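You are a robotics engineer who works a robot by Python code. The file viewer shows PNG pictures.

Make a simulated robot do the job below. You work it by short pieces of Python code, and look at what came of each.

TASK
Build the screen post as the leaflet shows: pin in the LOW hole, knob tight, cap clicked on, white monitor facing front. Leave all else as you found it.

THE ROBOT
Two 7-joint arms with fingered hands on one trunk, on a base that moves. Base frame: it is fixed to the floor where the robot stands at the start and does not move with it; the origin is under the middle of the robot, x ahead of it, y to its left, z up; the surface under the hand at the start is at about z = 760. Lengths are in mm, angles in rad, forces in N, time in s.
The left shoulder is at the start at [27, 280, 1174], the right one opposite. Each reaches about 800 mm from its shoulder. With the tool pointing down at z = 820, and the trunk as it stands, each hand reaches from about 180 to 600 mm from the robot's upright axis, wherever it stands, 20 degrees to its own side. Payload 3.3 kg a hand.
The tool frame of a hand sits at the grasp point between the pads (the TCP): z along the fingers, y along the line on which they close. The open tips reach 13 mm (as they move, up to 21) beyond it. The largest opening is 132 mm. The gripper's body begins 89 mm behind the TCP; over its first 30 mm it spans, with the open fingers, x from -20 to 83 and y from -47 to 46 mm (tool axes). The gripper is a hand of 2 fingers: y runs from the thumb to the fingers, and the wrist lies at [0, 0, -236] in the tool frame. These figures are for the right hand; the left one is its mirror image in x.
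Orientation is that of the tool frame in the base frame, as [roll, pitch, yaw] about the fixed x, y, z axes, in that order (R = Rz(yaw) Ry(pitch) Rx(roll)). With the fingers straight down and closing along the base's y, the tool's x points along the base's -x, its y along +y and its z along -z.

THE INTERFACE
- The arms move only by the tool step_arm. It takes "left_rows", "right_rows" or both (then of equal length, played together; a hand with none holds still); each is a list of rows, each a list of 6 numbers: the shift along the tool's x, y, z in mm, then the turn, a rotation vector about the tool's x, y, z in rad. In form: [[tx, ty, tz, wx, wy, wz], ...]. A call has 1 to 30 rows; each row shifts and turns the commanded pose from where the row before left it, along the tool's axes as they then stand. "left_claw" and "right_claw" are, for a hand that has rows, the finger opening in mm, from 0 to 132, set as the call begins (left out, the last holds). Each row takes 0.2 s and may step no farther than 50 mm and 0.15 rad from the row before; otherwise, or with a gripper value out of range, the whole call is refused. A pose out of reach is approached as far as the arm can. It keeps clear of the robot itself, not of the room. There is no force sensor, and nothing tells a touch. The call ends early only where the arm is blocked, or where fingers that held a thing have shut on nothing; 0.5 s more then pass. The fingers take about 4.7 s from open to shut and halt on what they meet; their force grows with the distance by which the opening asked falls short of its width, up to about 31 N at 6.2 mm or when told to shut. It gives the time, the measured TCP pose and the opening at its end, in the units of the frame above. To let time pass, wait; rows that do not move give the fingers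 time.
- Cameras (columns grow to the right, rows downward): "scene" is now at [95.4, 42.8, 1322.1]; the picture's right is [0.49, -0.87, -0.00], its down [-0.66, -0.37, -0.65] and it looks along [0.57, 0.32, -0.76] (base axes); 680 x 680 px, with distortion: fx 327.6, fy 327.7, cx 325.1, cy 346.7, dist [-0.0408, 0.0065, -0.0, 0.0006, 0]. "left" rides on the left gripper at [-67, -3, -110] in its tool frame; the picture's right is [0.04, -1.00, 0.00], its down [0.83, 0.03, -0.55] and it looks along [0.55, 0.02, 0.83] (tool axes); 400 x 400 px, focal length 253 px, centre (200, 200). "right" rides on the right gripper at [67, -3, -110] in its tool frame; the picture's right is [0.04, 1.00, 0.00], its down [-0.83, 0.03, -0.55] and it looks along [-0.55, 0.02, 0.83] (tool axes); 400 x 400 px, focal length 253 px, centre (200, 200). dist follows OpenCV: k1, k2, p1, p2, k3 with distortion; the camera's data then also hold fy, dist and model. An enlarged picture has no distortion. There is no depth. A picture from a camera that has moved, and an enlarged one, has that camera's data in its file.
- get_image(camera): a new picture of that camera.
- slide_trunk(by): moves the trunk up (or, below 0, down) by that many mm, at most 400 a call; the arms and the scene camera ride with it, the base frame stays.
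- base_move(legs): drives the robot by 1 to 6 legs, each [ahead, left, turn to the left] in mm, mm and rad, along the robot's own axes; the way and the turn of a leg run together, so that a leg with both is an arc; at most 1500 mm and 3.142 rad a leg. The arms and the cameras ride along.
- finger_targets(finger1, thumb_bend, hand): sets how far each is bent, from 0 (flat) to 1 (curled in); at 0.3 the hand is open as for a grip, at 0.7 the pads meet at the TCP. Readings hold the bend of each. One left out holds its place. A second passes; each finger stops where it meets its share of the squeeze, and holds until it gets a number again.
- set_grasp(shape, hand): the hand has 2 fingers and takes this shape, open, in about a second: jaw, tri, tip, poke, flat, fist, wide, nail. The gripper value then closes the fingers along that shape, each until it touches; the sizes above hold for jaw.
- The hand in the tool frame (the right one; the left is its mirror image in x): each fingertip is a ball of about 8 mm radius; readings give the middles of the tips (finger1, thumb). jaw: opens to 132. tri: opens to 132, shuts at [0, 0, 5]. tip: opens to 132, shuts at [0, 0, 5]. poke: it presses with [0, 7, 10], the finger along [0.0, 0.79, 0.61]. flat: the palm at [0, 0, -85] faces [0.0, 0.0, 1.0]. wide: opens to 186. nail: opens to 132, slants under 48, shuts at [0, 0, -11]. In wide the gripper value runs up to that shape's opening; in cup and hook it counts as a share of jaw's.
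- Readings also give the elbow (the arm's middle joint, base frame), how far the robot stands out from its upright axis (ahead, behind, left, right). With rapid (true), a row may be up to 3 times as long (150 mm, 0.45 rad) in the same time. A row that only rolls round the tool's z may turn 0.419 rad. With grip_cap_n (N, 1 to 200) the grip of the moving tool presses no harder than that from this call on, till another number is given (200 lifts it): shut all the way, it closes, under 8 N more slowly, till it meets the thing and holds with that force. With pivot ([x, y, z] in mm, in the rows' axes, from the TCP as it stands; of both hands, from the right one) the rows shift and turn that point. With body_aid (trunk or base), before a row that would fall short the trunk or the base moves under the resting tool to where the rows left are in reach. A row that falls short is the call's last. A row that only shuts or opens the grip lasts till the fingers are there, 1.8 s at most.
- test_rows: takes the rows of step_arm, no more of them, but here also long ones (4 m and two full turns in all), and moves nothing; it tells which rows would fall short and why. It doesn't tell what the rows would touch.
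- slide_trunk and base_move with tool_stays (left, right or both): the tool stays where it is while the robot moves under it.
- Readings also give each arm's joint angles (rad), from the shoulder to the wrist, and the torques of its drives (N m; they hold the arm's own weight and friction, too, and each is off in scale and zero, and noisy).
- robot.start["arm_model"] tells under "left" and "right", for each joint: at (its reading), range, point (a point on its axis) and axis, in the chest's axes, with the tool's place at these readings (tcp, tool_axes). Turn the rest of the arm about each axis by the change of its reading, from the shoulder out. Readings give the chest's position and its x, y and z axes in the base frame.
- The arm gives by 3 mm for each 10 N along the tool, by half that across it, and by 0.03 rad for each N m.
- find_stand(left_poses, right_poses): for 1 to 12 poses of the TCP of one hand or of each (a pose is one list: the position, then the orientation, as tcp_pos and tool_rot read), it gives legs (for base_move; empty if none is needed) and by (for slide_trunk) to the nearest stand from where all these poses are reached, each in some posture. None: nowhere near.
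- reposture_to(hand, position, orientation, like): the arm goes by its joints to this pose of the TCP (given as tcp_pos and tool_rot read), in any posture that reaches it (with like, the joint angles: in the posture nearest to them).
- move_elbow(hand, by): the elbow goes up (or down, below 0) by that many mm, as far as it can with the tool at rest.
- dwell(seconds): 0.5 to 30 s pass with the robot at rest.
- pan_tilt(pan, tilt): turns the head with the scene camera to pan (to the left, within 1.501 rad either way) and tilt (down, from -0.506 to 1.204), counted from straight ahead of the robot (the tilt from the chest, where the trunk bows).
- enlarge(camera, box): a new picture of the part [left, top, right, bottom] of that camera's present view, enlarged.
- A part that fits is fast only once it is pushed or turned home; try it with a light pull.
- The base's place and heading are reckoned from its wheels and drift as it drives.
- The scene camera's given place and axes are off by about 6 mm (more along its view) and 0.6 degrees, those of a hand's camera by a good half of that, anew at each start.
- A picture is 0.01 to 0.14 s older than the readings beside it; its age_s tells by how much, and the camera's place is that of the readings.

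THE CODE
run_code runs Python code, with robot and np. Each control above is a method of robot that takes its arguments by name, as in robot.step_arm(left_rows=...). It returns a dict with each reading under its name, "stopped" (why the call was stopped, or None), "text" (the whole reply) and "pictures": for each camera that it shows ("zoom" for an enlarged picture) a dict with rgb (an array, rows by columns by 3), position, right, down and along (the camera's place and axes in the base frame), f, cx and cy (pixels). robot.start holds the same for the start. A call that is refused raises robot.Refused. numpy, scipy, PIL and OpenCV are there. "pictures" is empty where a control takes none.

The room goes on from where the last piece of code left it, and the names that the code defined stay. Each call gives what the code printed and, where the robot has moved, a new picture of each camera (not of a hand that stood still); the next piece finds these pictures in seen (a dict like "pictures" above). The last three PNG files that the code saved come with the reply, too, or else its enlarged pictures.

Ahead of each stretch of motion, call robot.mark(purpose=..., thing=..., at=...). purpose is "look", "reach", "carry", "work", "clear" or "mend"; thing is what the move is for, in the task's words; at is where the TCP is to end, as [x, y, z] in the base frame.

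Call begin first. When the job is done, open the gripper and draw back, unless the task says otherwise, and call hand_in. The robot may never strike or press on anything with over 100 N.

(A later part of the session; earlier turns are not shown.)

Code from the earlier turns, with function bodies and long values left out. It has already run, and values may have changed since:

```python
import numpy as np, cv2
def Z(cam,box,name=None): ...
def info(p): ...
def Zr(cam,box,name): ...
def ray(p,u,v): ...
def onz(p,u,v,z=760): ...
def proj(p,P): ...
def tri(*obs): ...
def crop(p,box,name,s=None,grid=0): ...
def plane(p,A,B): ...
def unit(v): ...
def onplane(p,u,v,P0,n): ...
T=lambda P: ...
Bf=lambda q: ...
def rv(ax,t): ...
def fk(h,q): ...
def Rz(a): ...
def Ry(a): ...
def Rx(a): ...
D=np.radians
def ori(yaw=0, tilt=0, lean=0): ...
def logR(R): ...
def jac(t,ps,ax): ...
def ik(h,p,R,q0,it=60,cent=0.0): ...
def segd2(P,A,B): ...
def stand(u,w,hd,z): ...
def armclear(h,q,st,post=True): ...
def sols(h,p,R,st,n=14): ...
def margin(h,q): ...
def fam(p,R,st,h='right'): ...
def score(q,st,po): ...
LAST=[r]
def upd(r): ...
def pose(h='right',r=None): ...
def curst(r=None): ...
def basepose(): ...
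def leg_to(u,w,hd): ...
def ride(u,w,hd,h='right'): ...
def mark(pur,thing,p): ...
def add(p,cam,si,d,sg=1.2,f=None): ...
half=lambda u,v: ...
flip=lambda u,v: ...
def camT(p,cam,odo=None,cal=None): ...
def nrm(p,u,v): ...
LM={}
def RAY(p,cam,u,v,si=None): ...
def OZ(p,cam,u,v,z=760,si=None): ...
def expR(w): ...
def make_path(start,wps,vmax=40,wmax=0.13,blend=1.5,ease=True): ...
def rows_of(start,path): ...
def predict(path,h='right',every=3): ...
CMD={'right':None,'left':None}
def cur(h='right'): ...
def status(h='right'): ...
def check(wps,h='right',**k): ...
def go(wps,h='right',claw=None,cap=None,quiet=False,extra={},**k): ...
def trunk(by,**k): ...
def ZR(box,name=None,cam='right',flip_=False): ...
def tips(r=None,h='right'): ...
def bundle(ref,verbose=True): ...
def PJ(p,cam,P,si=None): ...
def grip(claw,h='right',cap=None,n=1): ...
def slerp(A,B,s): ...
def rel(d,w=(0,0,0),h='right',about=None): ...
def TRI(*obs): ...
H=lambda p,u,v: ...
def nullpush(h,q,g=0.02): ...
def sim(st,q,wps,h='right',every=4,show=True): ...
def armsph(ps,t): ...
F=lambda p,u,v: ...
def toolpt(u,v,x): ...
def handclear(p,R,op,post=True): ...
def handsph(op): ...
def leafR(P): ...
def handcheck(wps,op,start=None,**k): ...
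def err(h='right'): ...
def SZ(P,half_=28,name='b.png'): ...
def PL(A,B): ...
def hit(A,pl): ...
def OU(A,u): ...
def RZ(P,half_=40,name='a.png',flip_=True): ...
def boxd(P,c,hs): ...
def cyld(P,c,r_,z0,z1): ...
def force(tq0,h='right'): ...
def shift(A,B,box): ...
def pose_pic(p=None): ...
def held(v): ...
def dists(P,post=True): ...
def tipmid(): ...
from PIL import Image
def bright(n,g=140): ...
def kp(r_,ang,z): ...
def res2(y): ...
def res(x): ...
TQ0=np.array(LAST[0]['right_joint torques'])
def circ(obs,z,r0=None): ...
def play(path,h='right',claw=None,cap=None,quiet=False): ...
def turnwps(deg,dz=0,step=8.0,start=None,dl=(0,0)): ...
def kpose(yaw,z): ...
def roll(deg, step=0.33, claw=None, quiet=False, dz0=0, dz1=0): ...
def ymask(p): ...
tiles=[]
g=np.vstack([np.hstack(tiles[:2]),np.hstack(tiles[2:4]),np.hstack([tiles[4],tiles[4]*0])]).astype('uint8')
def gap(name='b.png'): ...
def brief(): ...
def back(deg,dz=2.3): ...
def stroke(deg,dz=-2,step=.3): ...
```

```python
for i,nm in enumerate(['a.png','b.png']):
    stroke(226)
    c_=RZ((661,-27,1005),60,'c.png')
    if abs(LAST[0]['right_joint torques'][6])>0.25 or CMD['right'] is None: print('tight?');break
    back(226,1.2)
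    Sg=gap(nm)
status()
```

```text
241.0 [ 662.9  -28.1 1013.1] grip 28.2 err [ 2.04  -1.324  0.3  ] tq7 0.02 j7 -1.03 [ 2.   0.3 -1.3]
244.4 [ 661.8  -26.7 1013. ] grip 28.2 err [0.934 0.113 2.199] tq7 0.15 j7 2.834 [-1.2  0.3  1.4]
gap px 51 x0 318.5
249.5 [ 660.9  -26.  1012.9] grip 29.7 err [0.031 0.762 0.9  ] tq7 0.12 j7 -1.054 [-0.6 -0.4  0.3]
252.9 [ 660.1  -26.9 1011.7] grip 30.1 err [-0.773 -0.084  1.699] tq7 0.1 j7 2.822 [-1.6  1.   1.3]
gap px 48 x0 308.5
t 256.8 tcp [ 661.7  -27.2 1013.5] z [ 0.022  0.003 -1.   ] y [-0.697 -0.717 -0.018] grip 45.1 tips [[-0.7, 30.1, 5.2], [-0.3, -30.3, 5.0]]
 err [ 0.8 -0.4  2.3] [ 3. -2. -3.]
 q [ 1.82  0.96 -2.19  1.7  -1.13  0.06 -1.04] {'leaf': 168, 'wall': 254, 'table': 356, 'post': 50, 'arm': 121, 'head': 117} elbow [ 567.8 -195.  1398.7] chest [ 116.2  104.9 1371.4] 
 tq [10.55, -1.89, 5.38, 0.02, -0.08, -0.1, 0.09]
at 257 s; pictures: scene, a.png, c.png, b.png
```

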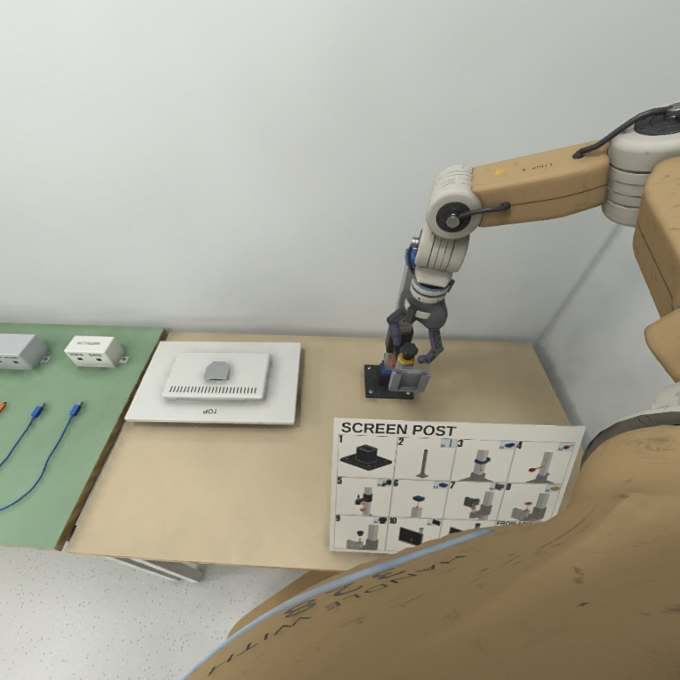

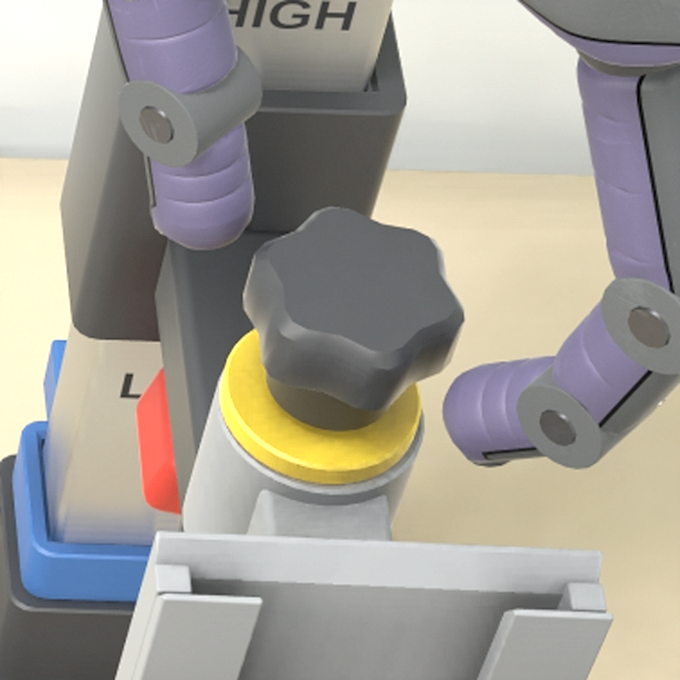

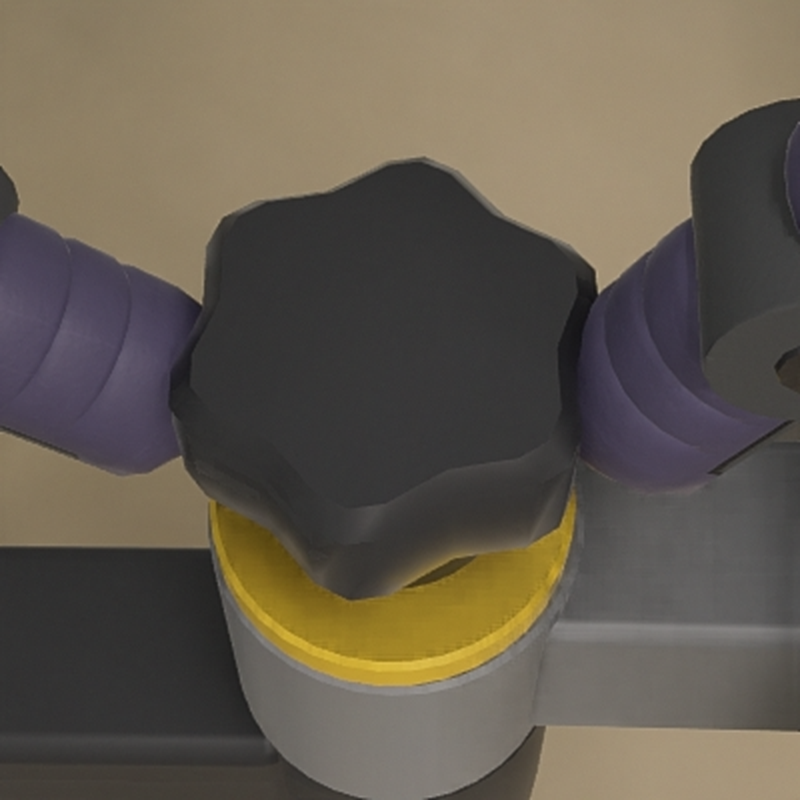

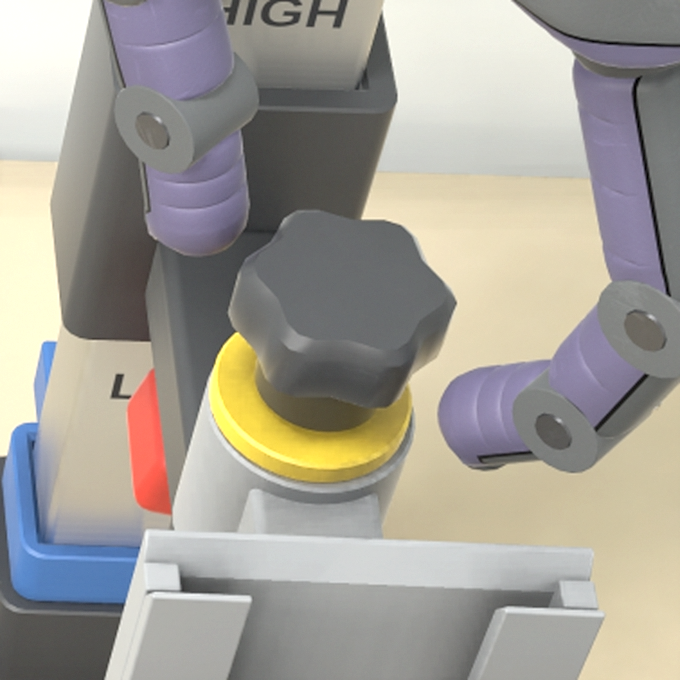

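```python
stroke(120,dz=-1.7)
a=RZ((645,-27,1000),75,'a.png');R72=a
if abs(LAST[0]['right_joint torques'][6])<0.25 and CMD['right'] is not None:
    roll(-106,step=.3,quiet=True);brief()
    c_=RZ((661,-27,1005),60,'c.png')
    if abs(LAST[0]['right_joint torques'][6])<0.25 and CMD['right'] is not None:
        back(226,1.0);Sg=gap('b.png')
status()
```

```text
258.4 [ 661.   -27.4 1012.3] grip 27.5 err [ 0.16  -0.634  1.1  ] tq7 0.13 j7 -1.038 [ 1.8  0.5 -3.9]
260.6 [ 661.3  -28.1 1011.3] grip 27.9 err [ 0.445 -1.289  1.799] tq7 0.1 j7 0.986 [ 0.  -0.   0.6]
262.6 [ 661.4  -27.7 1010.9] grip 27.9 err [ 0.474 -0.878  1.399] tq7 0.18 j7 2.831 [-1.8  0.9  2.9]
gap px 46 x0 321.0
t 267.3 tcp [ 660.8  -27.3 1012.5] z [ 0.022  0.004 -1.   ] y [-0.693 -0.721 -0.018] grip 45.5 tips [[0.6, 30.7, 5.0], [-0.2, -31.3, 4.0]]
 err [-0.1 -0.5  2. ] [ 4. -2.  3.]
 q [ 1.82  0.95 -2.2   1.7  -1.12  0.06 -1.04] {'leaf': 169, 'wall': 253, 'table': 355, 'post': 48, 'arm': 120, 'head': 117} elbow [ 569.3 -193.7 1404. ] chest [ 117.7  104.4 1371.9] 
 tq [10.77, -1.71, 5.34, 0.13, -0.13, -0.03, 0.12]
at 267 s; pictures: scene, a.png, c.png, b.png
```

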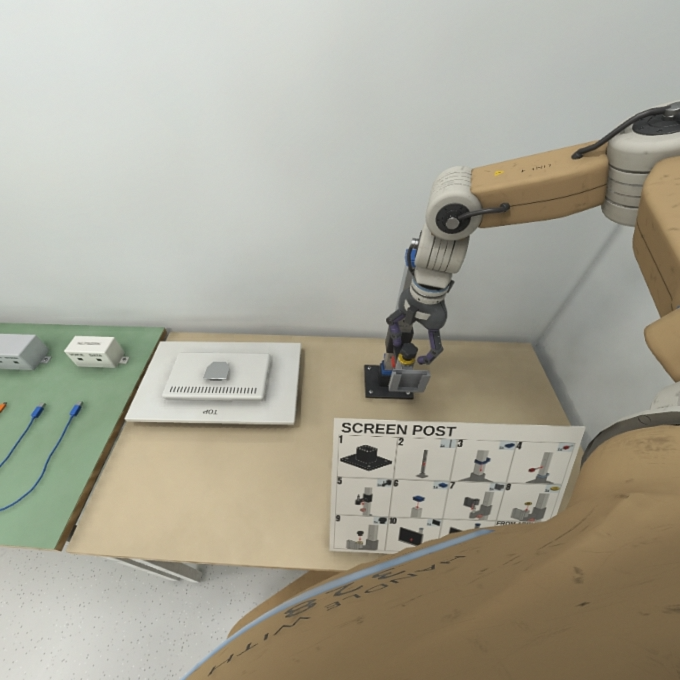

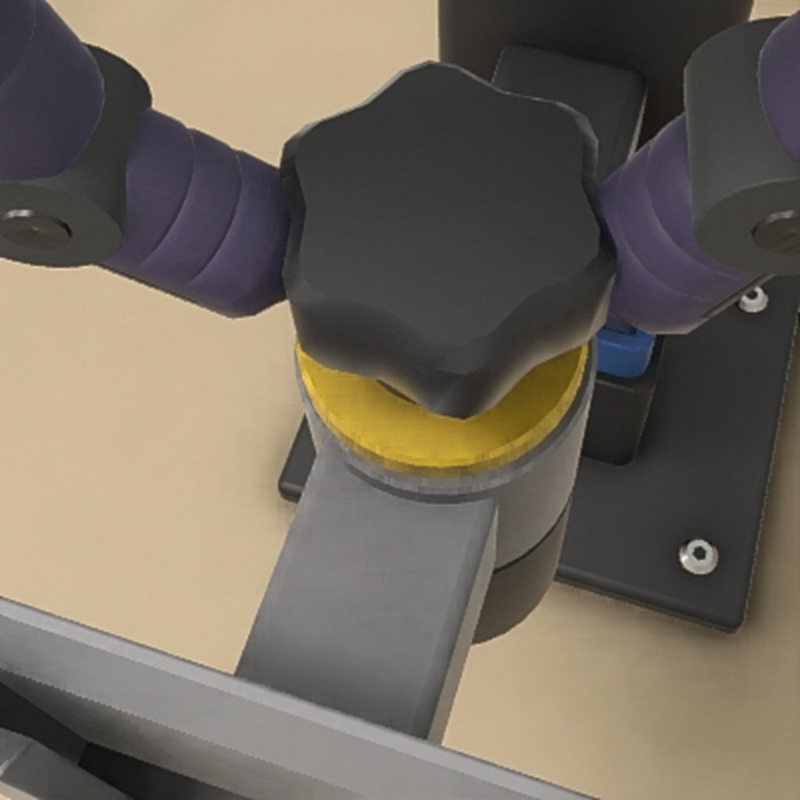

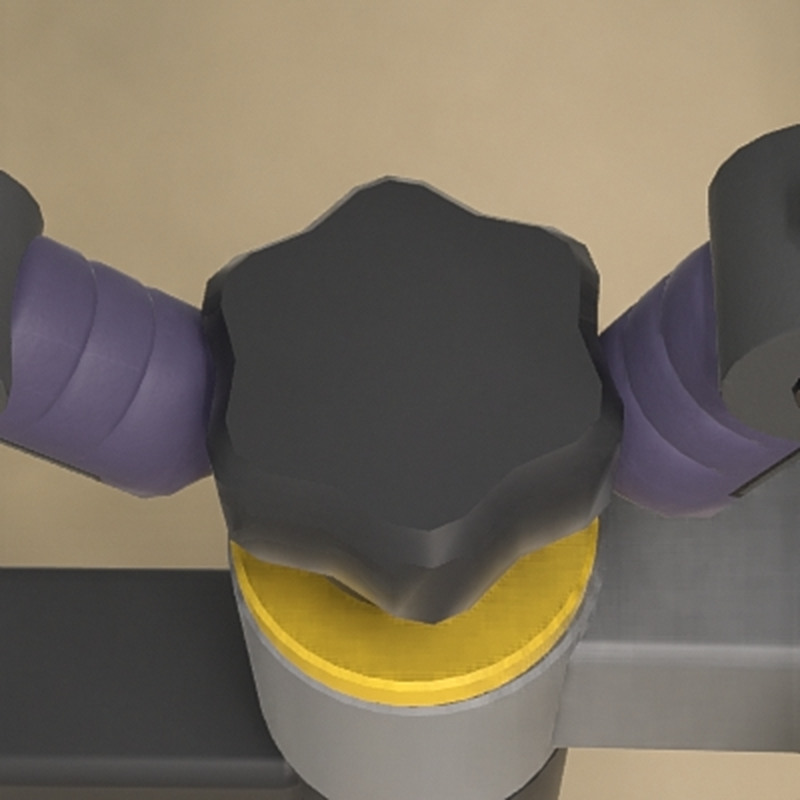

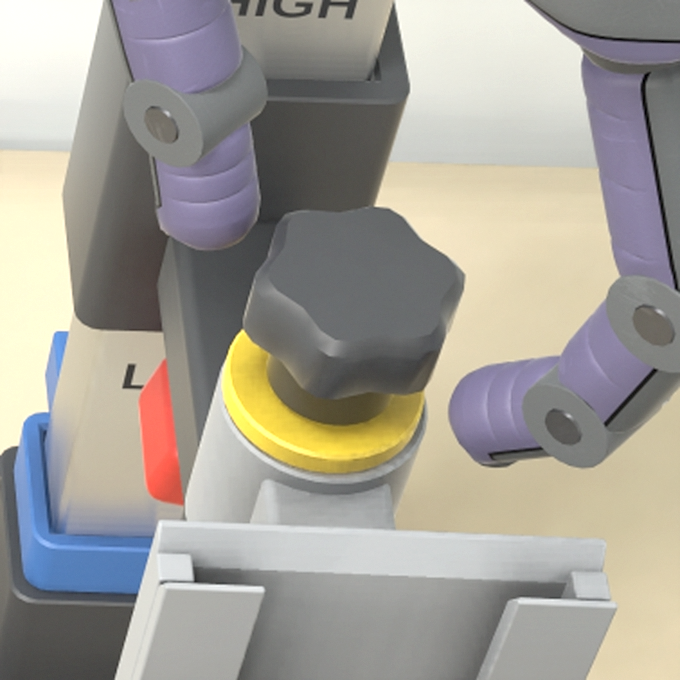

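```python
stroke(120,dz=-1.7)
a=RZ((645,-27,1000),75,'a.png');R73=a
if abs(LAST[0]['right_joint torques'][6])<0.25 and CMD['right'] is not None:
    roll(-106,step=.3,quiet=True);brief()
    c_=RZ((661,-27,1005),60,'c.png')
    if abs(LAST[0]['right_joint torques'][6])<0.25 and CMD['right'] is not None:
        back(226,1.0);Sg=gap('b.png')
status()
```

```text
268.8 [ 660.3  -27.3 1011.6] grip 29.6 err [-0.595 -0.46   1.099] tq7 0.12 j7 -1.042 [-0.5 -0.3  0.1]
271.1 [ 656.9  -27.6 1012.3] grip 28.4 err [-4.03  -0.755  3.499] tq7 0.5 j7 0.997 [-11.   -2.2   6.2]
t 271.1 tcp [ 656.9  -27.6 1012.3] z [ 0.016  0.001 -1.   ] y [-0.28   0.96  -0.004] grip 28.4 tips [[-0.4, 19.1, 3.0], [-0.2, -19.8, 2.4]]
 err [-4.  -0.8  3.5] [1. 4. 5.]
 q [ 1.67  0.99 -1.94  1.67 -1.27  0.    1.  ] {'leaf': 167, 'wall': 255, 'table': 356, 'post': 52, 'arm': 121, 'head': 117} elbow [ 567.9 -205.  1378.5] chest [ 113.5  103.5 1371.6] 
 tq [12.45, -1.26, 6.52, -2.58, 1.4, -2.24, 0.5]
at 271 s; pictures: scene, right, a.png
```

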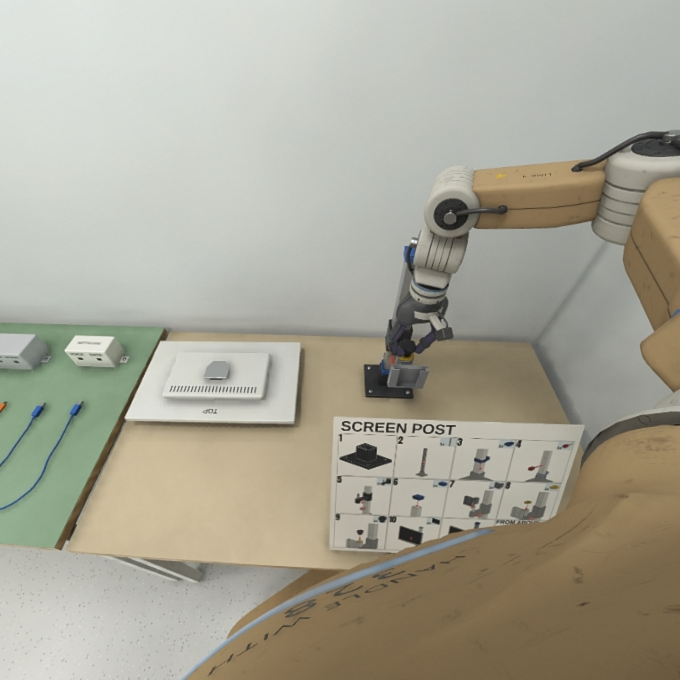

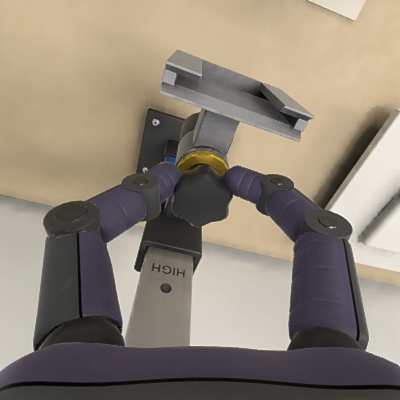

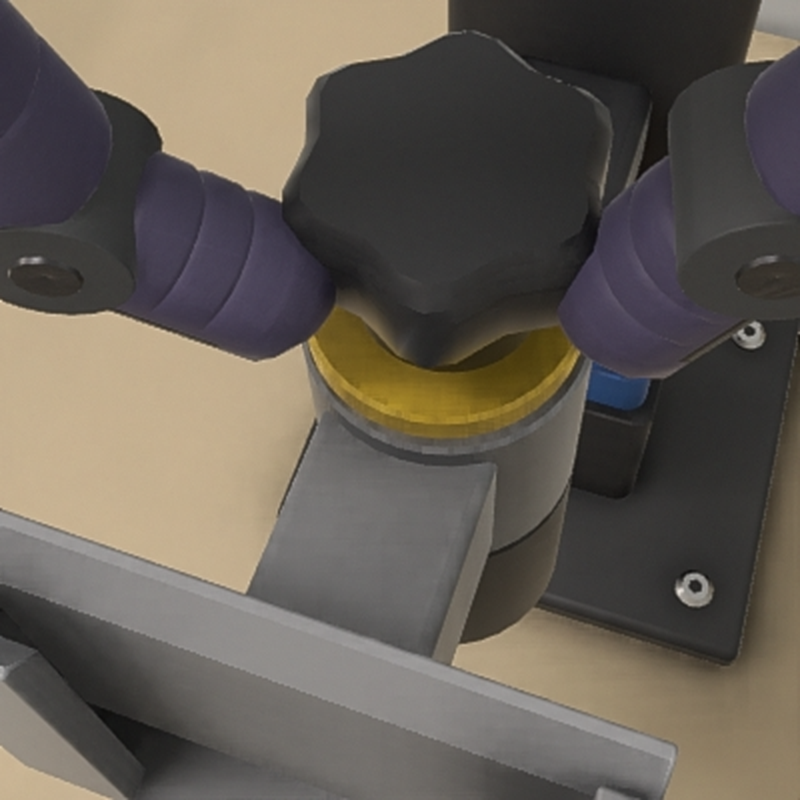

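```python
mark('reach','knob',cur()[0])
r=grip(45)
a=RZ((661,-27,1005),60,'a.png');R74=a;bright('a.png',190)
S74=gap('b.png')
```

```text
t 272.2 tcp [ 661.6  -27.6 1011.4] z [ 0.023  0.001 -1.   ] y [-0.273  0.962 -0.006] grip 46.4 tips [[0.5, 30.9, 4.2], [0.2, -31.2, 5.3]]
 err [ 0.7 -0.8  2.6] [ 1. -3. -2.]
 q [ 1.66  0.99 -1.94  1.68 -1.26 -0.    1.  ] {'leaf': 167, 'wall': 253, 'table': 353, 'post': 49, 'arm': 118, 'head': 115} elbow [ 570.  -203.2 1378.2] chest [ 117.9  104.9 1370.2] 
 tq [11.0, -1.65, 5.31, 0.37, -0.18, 0.02, 0.04]
gap px 44 x0 313.5
at 272 s; pictures: scene, right, a.png, b.png
```

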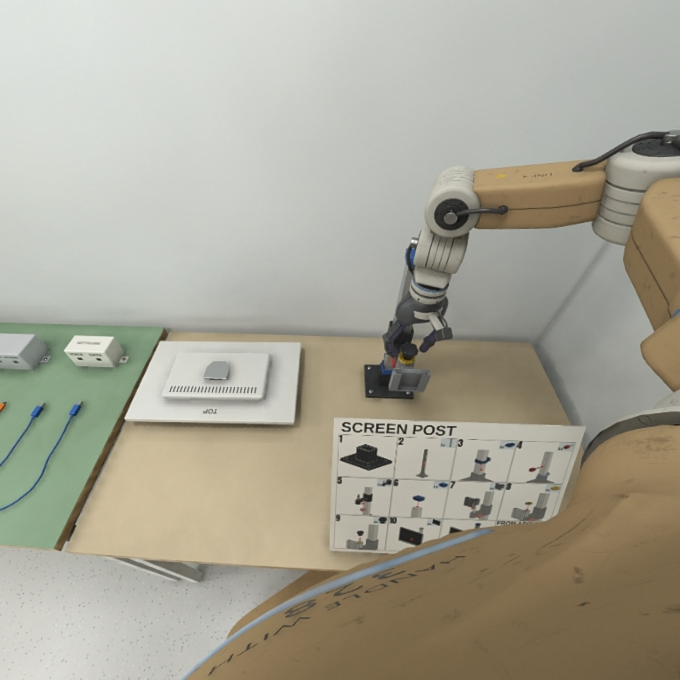

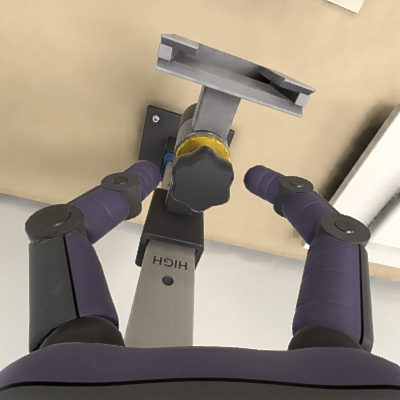

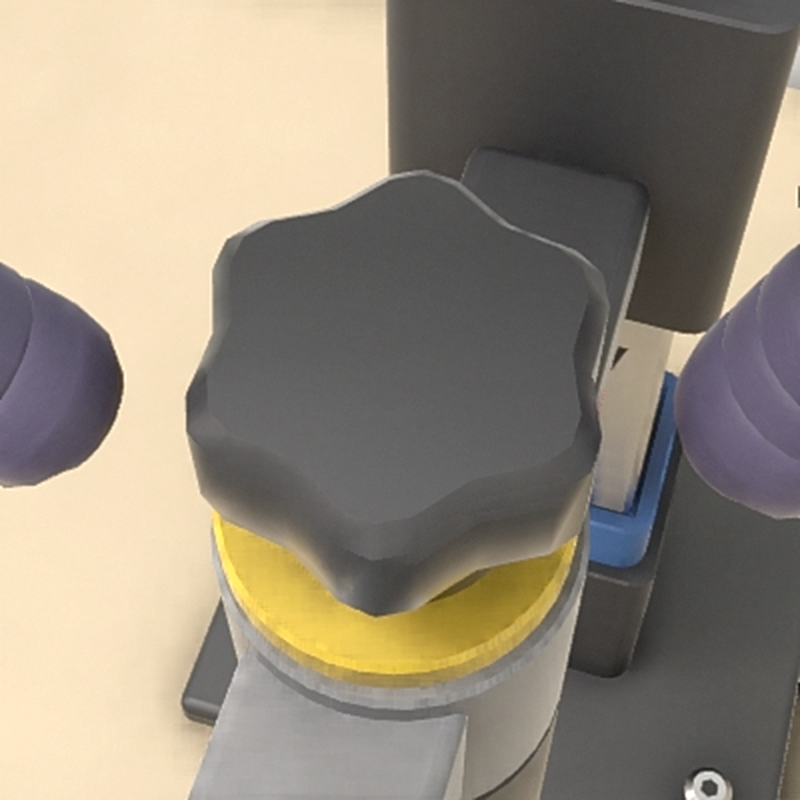

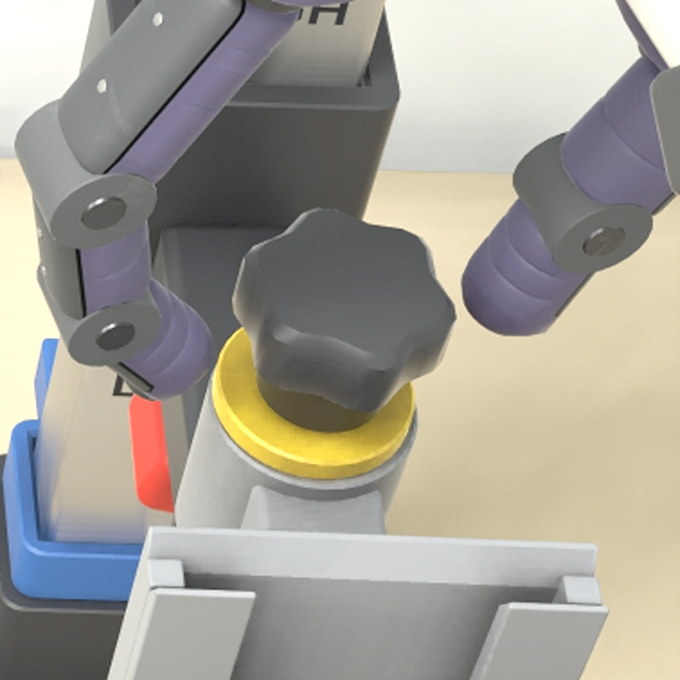

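```python
def kang(p,lobs,z=1011):
    P=np.array([OZ(*F(p,*l),z) for l in lobs]);c=P.mean(0);d=P-c;an=np.degrees(np.angle(np.exp(6j*np.arctan2(d[:,1],d[:,0])).mean()))/6
    print('centre',c.round(1),'r',np.hypot(d[:,0],d[:,1]).mean().round(1),'lobe angle',round(an%60,1))
kang(R74,[(230,238),(424,170),(603,278),(590,470),(376,560),(188,425)])
mark('work','knob',cur()[0])
upd(robot.step_arm(right_rows=[[0]*6],right_claw=0));brief()
roll(-18,step=.08,quiet=True);brief()
a=RZ((661,-27,1005),60,'a.png');R75=a;bright('a.png',190)
S75=gap('b.png');status()
```

```text
centre [ 662.1  -26.8 1011. ] r 18.3 lobe angle 11.4
273.5 [ 661.6  -27.1 1011. ] grip 29.6 err [ 0.668 -0.333  2.199] tq7 0.18 j7 1.0 [ 0.7 -0.7  0.1]
274.5 [ 661.   -26.9 1011.2] grip 29.1 err [ 0.124 -0.125  2.399] tq7 0.6 j7 1.3 [0.5 0.  2.2]
gap px 44 x0 308.0
t 274.5 tcp [ 661.   -26.9 1011.2] z [ 0.025  0.001 -1.   ] y [0.022 1.    0.002] grip 29.1 tips [[0.4, 21.2, 4.2], [0.1, -21.5, 4.4]]
 err [ 0.1 -0.1  2.4] [ 1. -5. 13.]
 q [ 1.64  1.   -1.9   1.68 -1.29 -0.02  1.3 ] {'leaf': 167, 'wall': 254, 'table': 353, 'post': 50, 'arm': 118, 'head': 115} elbow [ 569.7 -203.4 1373.4] chest [ 117.1  104.  1370.5] 
 tq [9.7, -0.18, 5.39, 0.49, -0.21, 0.18, 0.6]
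at 274 s; pictures: scene, right, a.png, b.png
```

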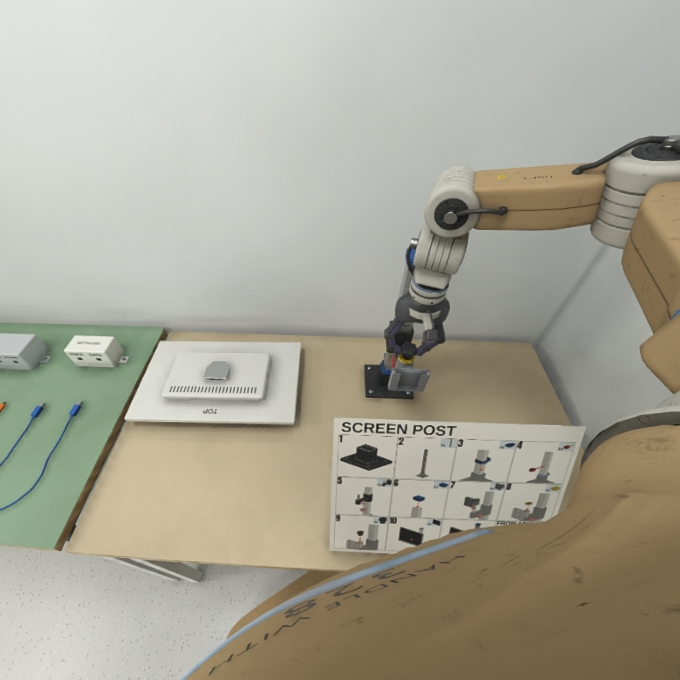

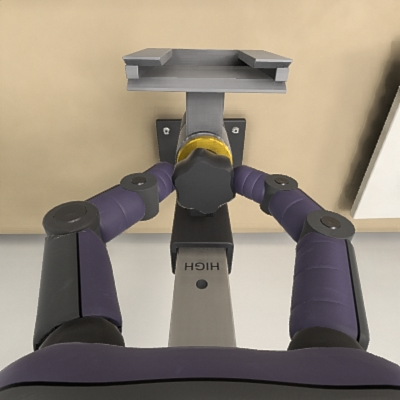

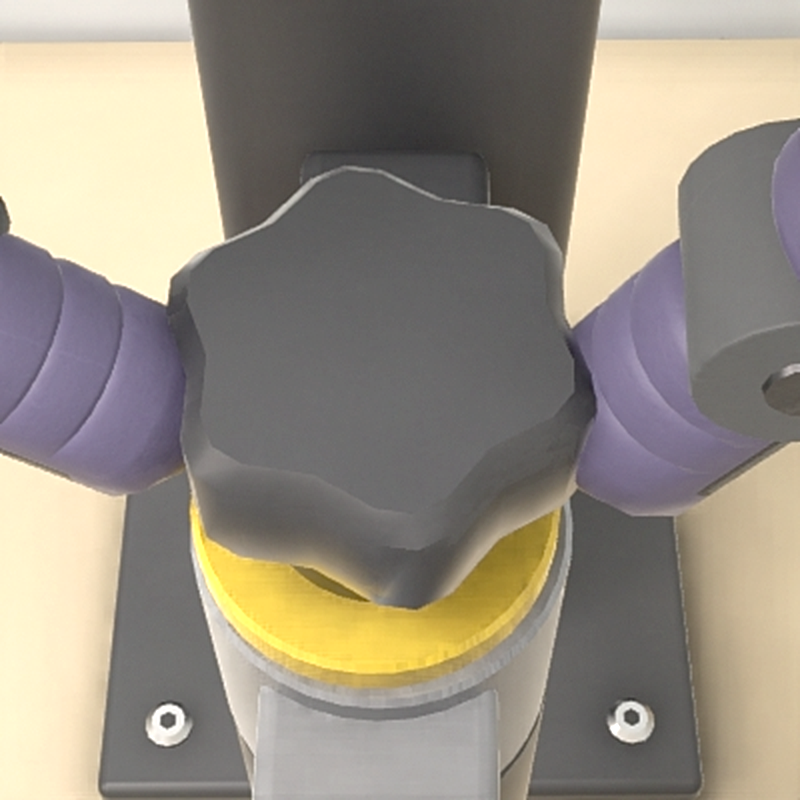

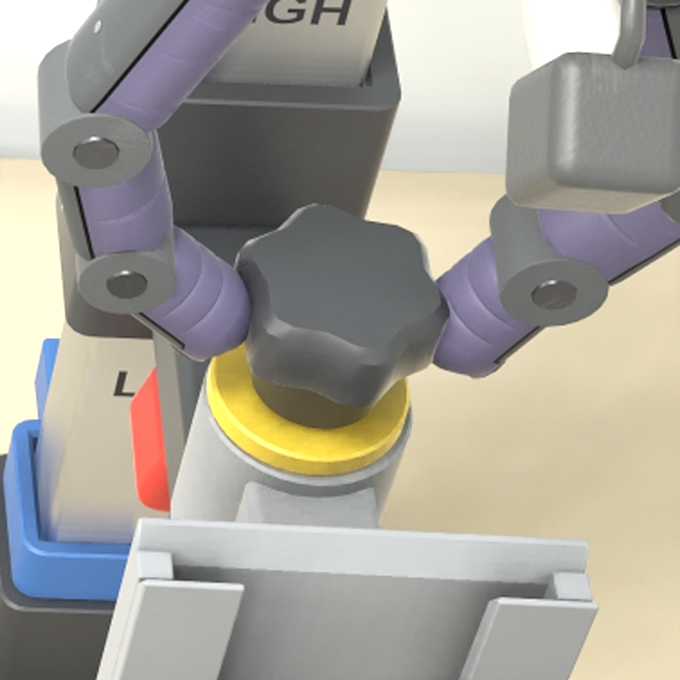

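```python
kang(R75,[(172,278),(355,165),(548,225),(595,425),(412,550),(186,470)])
full=robot.get_image(camera='right')['pictures']['right']
c_=ZR([110,20,310,220],'c.png',flip_=True);R75c=c_
print(OZ(S75,'scene',140,519,1006),OZ(S75,'scene',586,542,1006),OZ(S74,'scene',150,527,1006),OZ(S74,'scene',596,546,1006))
```

```text
centre [ 662.6  -25.2 1011. ] r 18.6 lobe angle 9.1
[ 614.7   10.2 1006. ] [ 614.6  -61.2 1006. ] [ 613.1    8.6 1006. ] [ 613.9  -62.9 1006. ]
at 274 s; pictures: c.png
```

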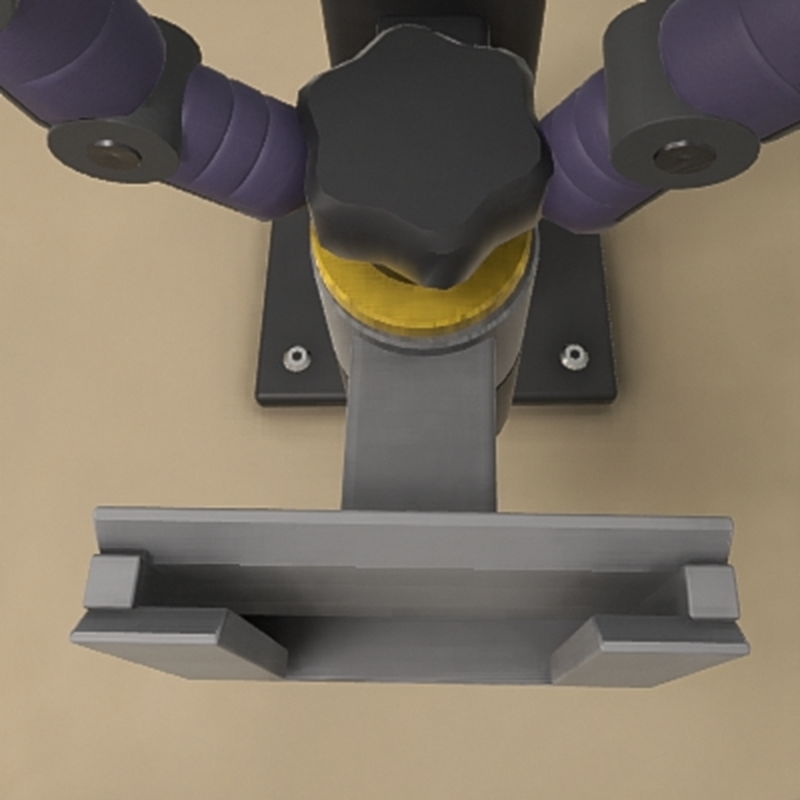

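```python
roll(-11,step=.07,quiet=True);brief()
a=RZ((661,-27,1005),60,'a.png');R76=a;bright('a.png',190)
S76=gap('b.png');status()
```

```text
275.3 [ 661.6  -26.7 1011.5] grip 29.1 err [0.697 0.078 2.699] tq7 0.86 j7 1.471 [-0.   0.4  2.5]
gap px 44 x0 303.0
t 275.3 tcp [ 661.6  -26.7 1011.5] z [ 0.021  0.001 -1.   ] y [0.204 0.979 0.006] grip 29.1 tips [[-0.2, 22.3, 4.3], [0.1, -21.5, 4.4]]
 err [0.7 0.1 2.7] [ 1. -1. 21.]
 q [ 1.62  1.   -1.87  1.66 -1.3  -0.02  1.47] {'leaf': 168, 'wall': 253, 'table': 353, 'post': 49, 'arm': 118, 'head': 115} elbow [ 569.1 -204.3 1370.6] chest [ 117.   104.  1370.5] 
 tq [9.72, -0.5, 5.19, -0.06, -0.29, 0.1, 0.86]
at 275 s; pictures: scene, right, a.png, b.png
```

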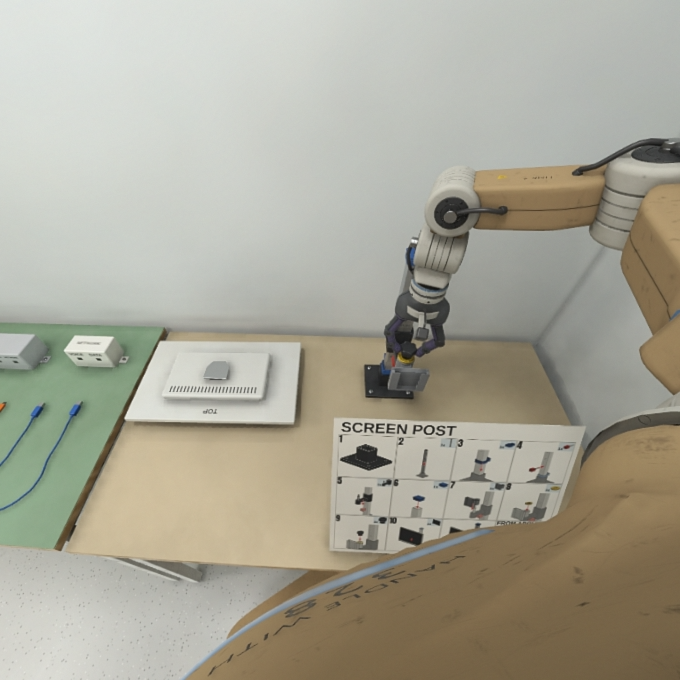

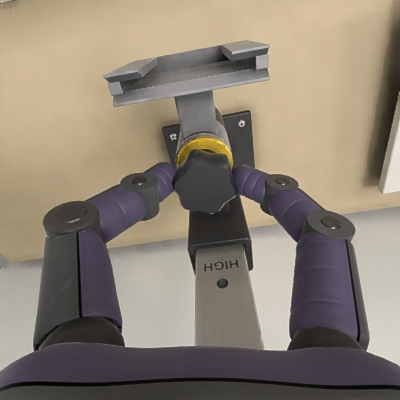

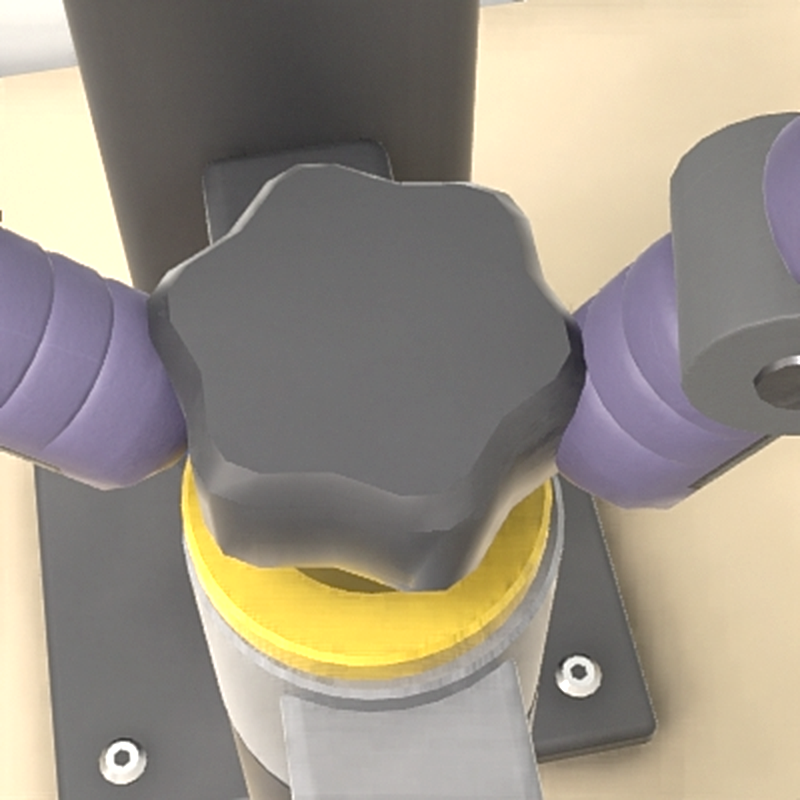

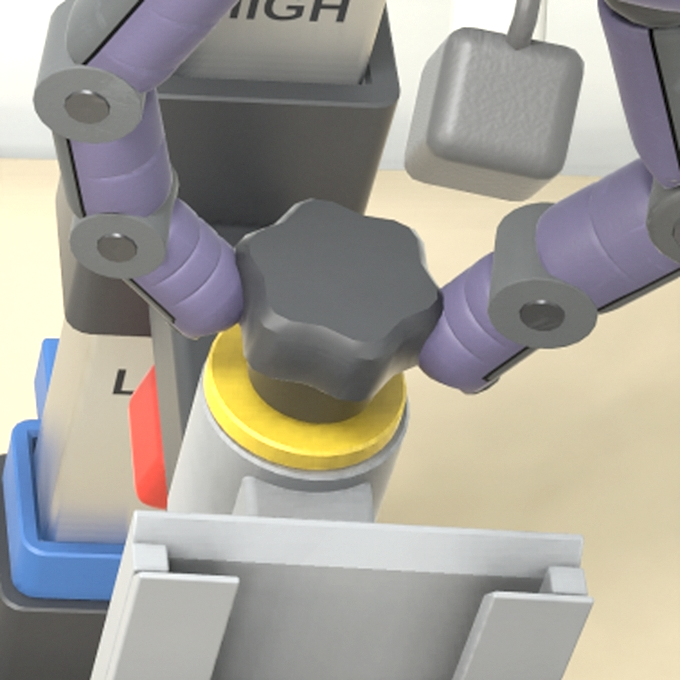

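```python
kang(R76,[(150,298),(305,165),(508,195),(584,366),(452,528),(199,492)])
print(LAST[0]['stands out'],LAST[0]['trunk travel left (down, up)'],basepose())
q=np.array(LAST[0]['right_joint angles']);t,R,ps,ax=fk('right',q);C,CR=curst();print([(C+CR@p_).round() for p_ in ps])
b=SZ((715,432,800),95,'b.png');S77=b
print({k:np.round(v,1) for k,v in LM.items() if k[0] in 'mp'})
```

```text
centre [ 664.2  -24.8 1011. ] r 18.5 lobe angle 9.6
[442.0, 295.0, 503.0, 581.0] [-653.0, 108.0] (array([114.573, 100.015,   0.   ]), np.float64(0.6035329251994329))
[array([ 253.,  -65., 1371.]), array([ 291., -119., 1371.]), array([ 371., -153., 1373.]), array([ 570., -206., 1370.]), array([ 654.,  -32., 1319.]), array([ 655.,  -31., 1248.]), array([ 656.,  -31., 1194.])]
{'mFL': array([836.6, 650.7, 798.2]), 'mFR': array([854. , 229.9, 801.7]), 'mNL': array([572.8, 634.7, 801.2]), 'mNR': array([596.5, 216.5, 798. ]), 'pBF': array([412.2, 592. , 786.2]), 'pBN': array([374.4, 585.8, 787.3]), 'pBN0': array([373.6, 584.6, 760.3]), 'pTF': array([472.1, 197.9, 787.9]), 'pTN': array([435.9, 192.3, 785.2]), 'pTN0': array([434.7, 191.5, 762.8]), 'plFL': array([744. , 450.8, 832.5]), 'plFR': array([743.4, 416. , 835. ]), 'plNL': array([689.1, 461.4, 831.1]), 'plNR': array([693.1, 401. , 830.1])}
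at 275 s; pictures: b.png
```

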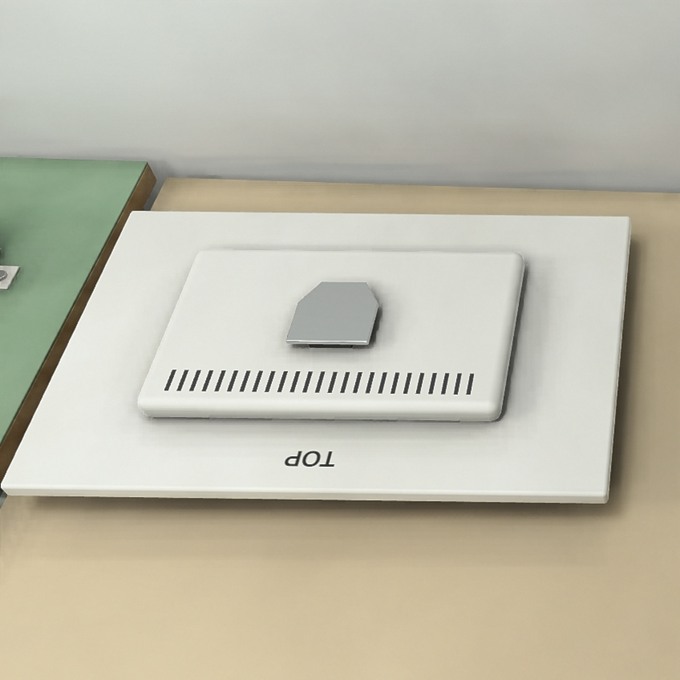

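```python
for nm,uv,z in [('NL',(2,484),800),('NR',(607,492),800),('FR',(629,217),800),('FL',(134,211),800),('NRb',(607,503),788),('hNRb',(497,421),800),('hNLb',(142,417),800),('hFR',(520,253),818),('hFL',(199,250),818),('hNRt',(497,403),818),
  ('plNL',(287,341),832),('plNR',(369,343),832),('plFL',(322,282),832),('plFR',(365,282),832),('green',(147,162),785),('green',(0,470),785),('greenb',(156,178),761),('tabcorner',(163,179),761)]:
    print(nm,OZ(b,'scene',*uv,z))
MY=D(3.0)
def mon_path(piv,a0,a1,n,depth=22):
    # pivot = bottom front edge on the table; grip at mid thickness
    out=[]
    for an in np.linspace(a0,a1,n):
        v=Rz(MY)@Ry(D(an))@np.array([-(258-depth),0,6.]);out.append((piv+v,an))
    return out
def hori(th,side=0): return Rz(MY)@Ry(D(th-90))@Rx(D(side))@ori(90,0)
print(hori(42).round(2),hori(42,20).round(2))
piv=np.array([843,440,761.])
for st_ in [(114,330,35,1300),(114,330,35,1250),(114,330,50,1280),(100,330,60,1280)]:
  for side in (0,20):
    print(st_,side)
    wps=[(np.array([560,330,950.]),hori(60,side)),(np.array([560,423,800.]),hori(42,side)),(np.array([611,426,794.]),hori(42,side))]
    q1=sim(stand(*st_),np.array([1.62,1.0,-1.87,1.66,-1.3,-0.02,1.47]),wps,show=False)
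    wps=[(p_,hori(max(42,an),side)) for p_,an in mon_path(piv,15,80,6)]
    q2=sim(stand(*st_),q1,wps,show=False)
    wps=[(np.array([780,430,1050.]),hori(85,side)),(np.array([560,350,1160.]),hori(90,side)),(np.array([545,-27,1165.]),hori(90,side)),(np.array([572,-27,1160.]),hori(90,side)),(np.array([572,-27,1090.]),hori(90,side))]
    q3=sim(stand(*st_),q2,wps,show=False)
```

```text
NL [577.9 635.8 800. ]
NR [598.6 216.  800. ]
FR [854.8 230.  800. ]
FL [834.9 647.1 800. ]
NRb [596.6 216.6 788. ]
hNRb [650.3 302.6 800. ]
hNLb [637.1 560.3 800. ]
hFR [794.6 309.2 818. ]
hFL [781.3 565.2 818. ]
hNRt [654.1 300.8 818. ]
plNL [688.3 460.3 832. ]
plNR [690.3 400.  832. ]
plFL [744.4 450.9 832. ]
plFR [746.5 418.2 832. ]
green [906.9 670.5 785. ]
green [596.3 653.5 785. ]
greenb [910.1 672.5 761. ]
tabcorner [909.3 665.7 761. ]
[[ 0.05 -0.67  0.74]
 [-1.   -0.04  0.04]
 [-0.   -0.74 -0.67]] [[ 0.3  -0.67  0.68]
 [-0.93 -0.04  0.38]
 [-0.23 -0.74 -0.63]]
(114, 330, 35, 1300) 0
  worst {'leaf': 150, 'wall': 262, 'table': 88, 'post': 159, 'arm': 216, 'head': 189} fails 0 margin 0.02 end [ 1.17 -0.21 -2.49  1.06 -1.12 -0.73  0.62]
  worst {'leaf': 196, 'wall': 169, 'table': 124, 'post': 298, 'arm': 370, 'head': 318} fails 1 margin 0.06 end [ 1.75  0.14 -2.5   0.72 -0.87  0.55 -0.2 ]
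  worst {'leaf': 224, 'wall': 184, 'table': 373, 'post': 245, 'arm': 325, 'head': 285} fails 9 margin 0.02 end [ 2.81  1.01 -2.34  2.49 -1.45  0.63  0.24]
(114, 330, 35, 1300) 20
  worst {'leaf': 113, 'wall': 266, 'table': 83, 'post': 158, 'arm': 214, 'head': 186} fails 0 margin 0.06 end [ 1.19  0.22 -2.47  1.49 -0.21 -1.16 -0.15]
  worst {'leaf': 121, 'wall': 129, 'table': 118, 'post': 178, 'arm': 256, 'head': 219} fails 0 margin 0.19 end [ 1.57  0.19 -2.31  0.3  -0.79  0.77 -0.48]
  worst {'leaf': 213, 'wall': 139, 'table': 361, 'post': 49, 'arm': 221, 'head': 224} fails 9 margin 0.02 end [ 2.65  1.33 -2.55  1.29 -1.45  0.57 -1.16]
(114, 330, 35, 1250) 0
  worst {'leaf': 141, 'wall': 262, 'table': 88, 'post': 135, 'arm': 201, 'head': 177} fails 0 margin 0.02 end [ 1.34 -0.21 -2.48  1.31 -1.26 -0.67  0.81]
  worst {'leaf': 181, 'wall': 163, 'table': 124, 'post': 295, 'arm': 361, 'head': 306} fails 1 margin 0.07 end [ 1.74  0.05 -2.49  0.44 -1.06  0.7  -0.41]
  worst {'leaf': 161, 'wall': 182, 'table': 368, 'post': 233, 'arm': 274, 'head': 230} fails 11 margin 0.02 end [ 2.78  1.04 -2.39  2.49 -1.45  0.46  0.37]
(114, 330, 35, 1250) 20
  worst {'leaf': 116, 'wall': 266, 'table': 83, 'post': 134, 'arm': 200, 'head': 174} fails 1 margin 0.02 end [ 1.37  0.15 -2.49  1.67 -0.66 -1.17  0.33]
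  worst {'leaf': 140, 'wall': 129, 'table': 118, 'post': 203, 'arm': 276, 'head': 237} fails 0 margin 0.2 end [ 1.74  0.26 -2.36  0.52 -0.79  0.75 -0.39]
  worst {'leaf': 193, 'wall': 139, 'table': 359, 'post': 32, 'arm': 138, 'head': 134} fails 9 margin 0.02 end [ 2.67  1.44 -2.55  1.54 -1.45  0.43 -0.96]
(114, 330, 50, 1280) 0
  worst {'leaf': 186, 'wall': 251, 'table': 88, 'post': 174, 'arm': 286, 'head': 261} fails 6 margin 0.02 end [ 1.24 -0.02 -2.52  1.46 -1.39 -0.73  1.17]
  worst {'leaf': 217, 'wall': 133, 'table': 124, 'post': 284, 'arm': 371, 'head': 326} fails 0 margin 0.02 end [ 1.83  0.49 -2.38  0.83 -1.11  0.46 -0.34]
  worst {'leaf': 234, 'wall': 143, 'table': 369, 'post': 281, 'arm': 368, 'head': 330} fails 11 margin 0.02 end [ 2.8   0.9  -2.37  2.42 -1.45  0.83  0.44]
(114, 330, 50, 1280) 20
  worst {'leaf': 76, 'wall': 254, 'table': 83, 'post': 106, 'arm': 154, 'head': 125} fails 6 margin 0.02 end [ 1.19  0.38 -2.42  1.74 -0.9  -1.38  0.62]
  worst {'leaf': 152, 'wall': 129, 'table': 118, 'post': 176, 'arm': 255, 'head': 224} fails 0 margin 0.23 end [ 1.87  0.91 -2.2   1.23 -0.86  0.28 -0.35]
  worst {'leaf': 209, 'wall': 139, 'table': 361, 'post': 195, 'arm': 326, 'head': 289} fails 12 margin 0.02 end [ 2.68  1.19 -2.38  2.42 -1.45  0.54  0.34]
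(100, 330, 60, 1280) 0
  worst {'leaf': 210, 'wall': 253, 'table': 88, 'post': 242, 'arm': 339, 'head': 305} fails 9 margin 0.02 end [ 1.23  0.14 -2.55  1.61 -1.45 -0.76  1.38]
  worst {'leaf': 232, 'wall': 133, 'table': 123, 'post': 269, 'arm': 371, 'head': 332} fails 4 margin 0.02 end [ 1.95  0.87 -2.35  1.12 -1.18  0.26 -0.33]
  worst {'leaf': 239, 'wall': 143, 'table': 369, 'post': 284, 'arm': 385, 'head': 340} fails 15 margin 0.02 end [ 2.79  0.86 -2.39  2.37 -1.45  0.94  0.57]
(100, 330, 60, 1280) 20
  worst {'leaf': -1, 'wall': 250, 'table': 83, 'post': 122, 'arm': 205, 'head': 141} fails 8 margin 0.02 end [-0.3   0.47 -0.63  1.83  1.   -0.74 -2.44]
  worst {'leaf': -34, 'wall': 129, 'table': 118, 'post': 220, 'arm': 157, 'head': 92} fails 0 margin 0.05 end [ 0.72  0.27  0.81  1.5  -0.09 -1.96 -2.93]
  worst {'leaf': -16, 'wall': 137, 'table': 199, 'post': 152, 'arm': 130, 'head': 72} fails 20 margin 0.02 end [-0.99  0.51  0.59  2.44  1.13 -1.98 -2.98]
at 275 s; pictures: none, as the robot has not moved
```

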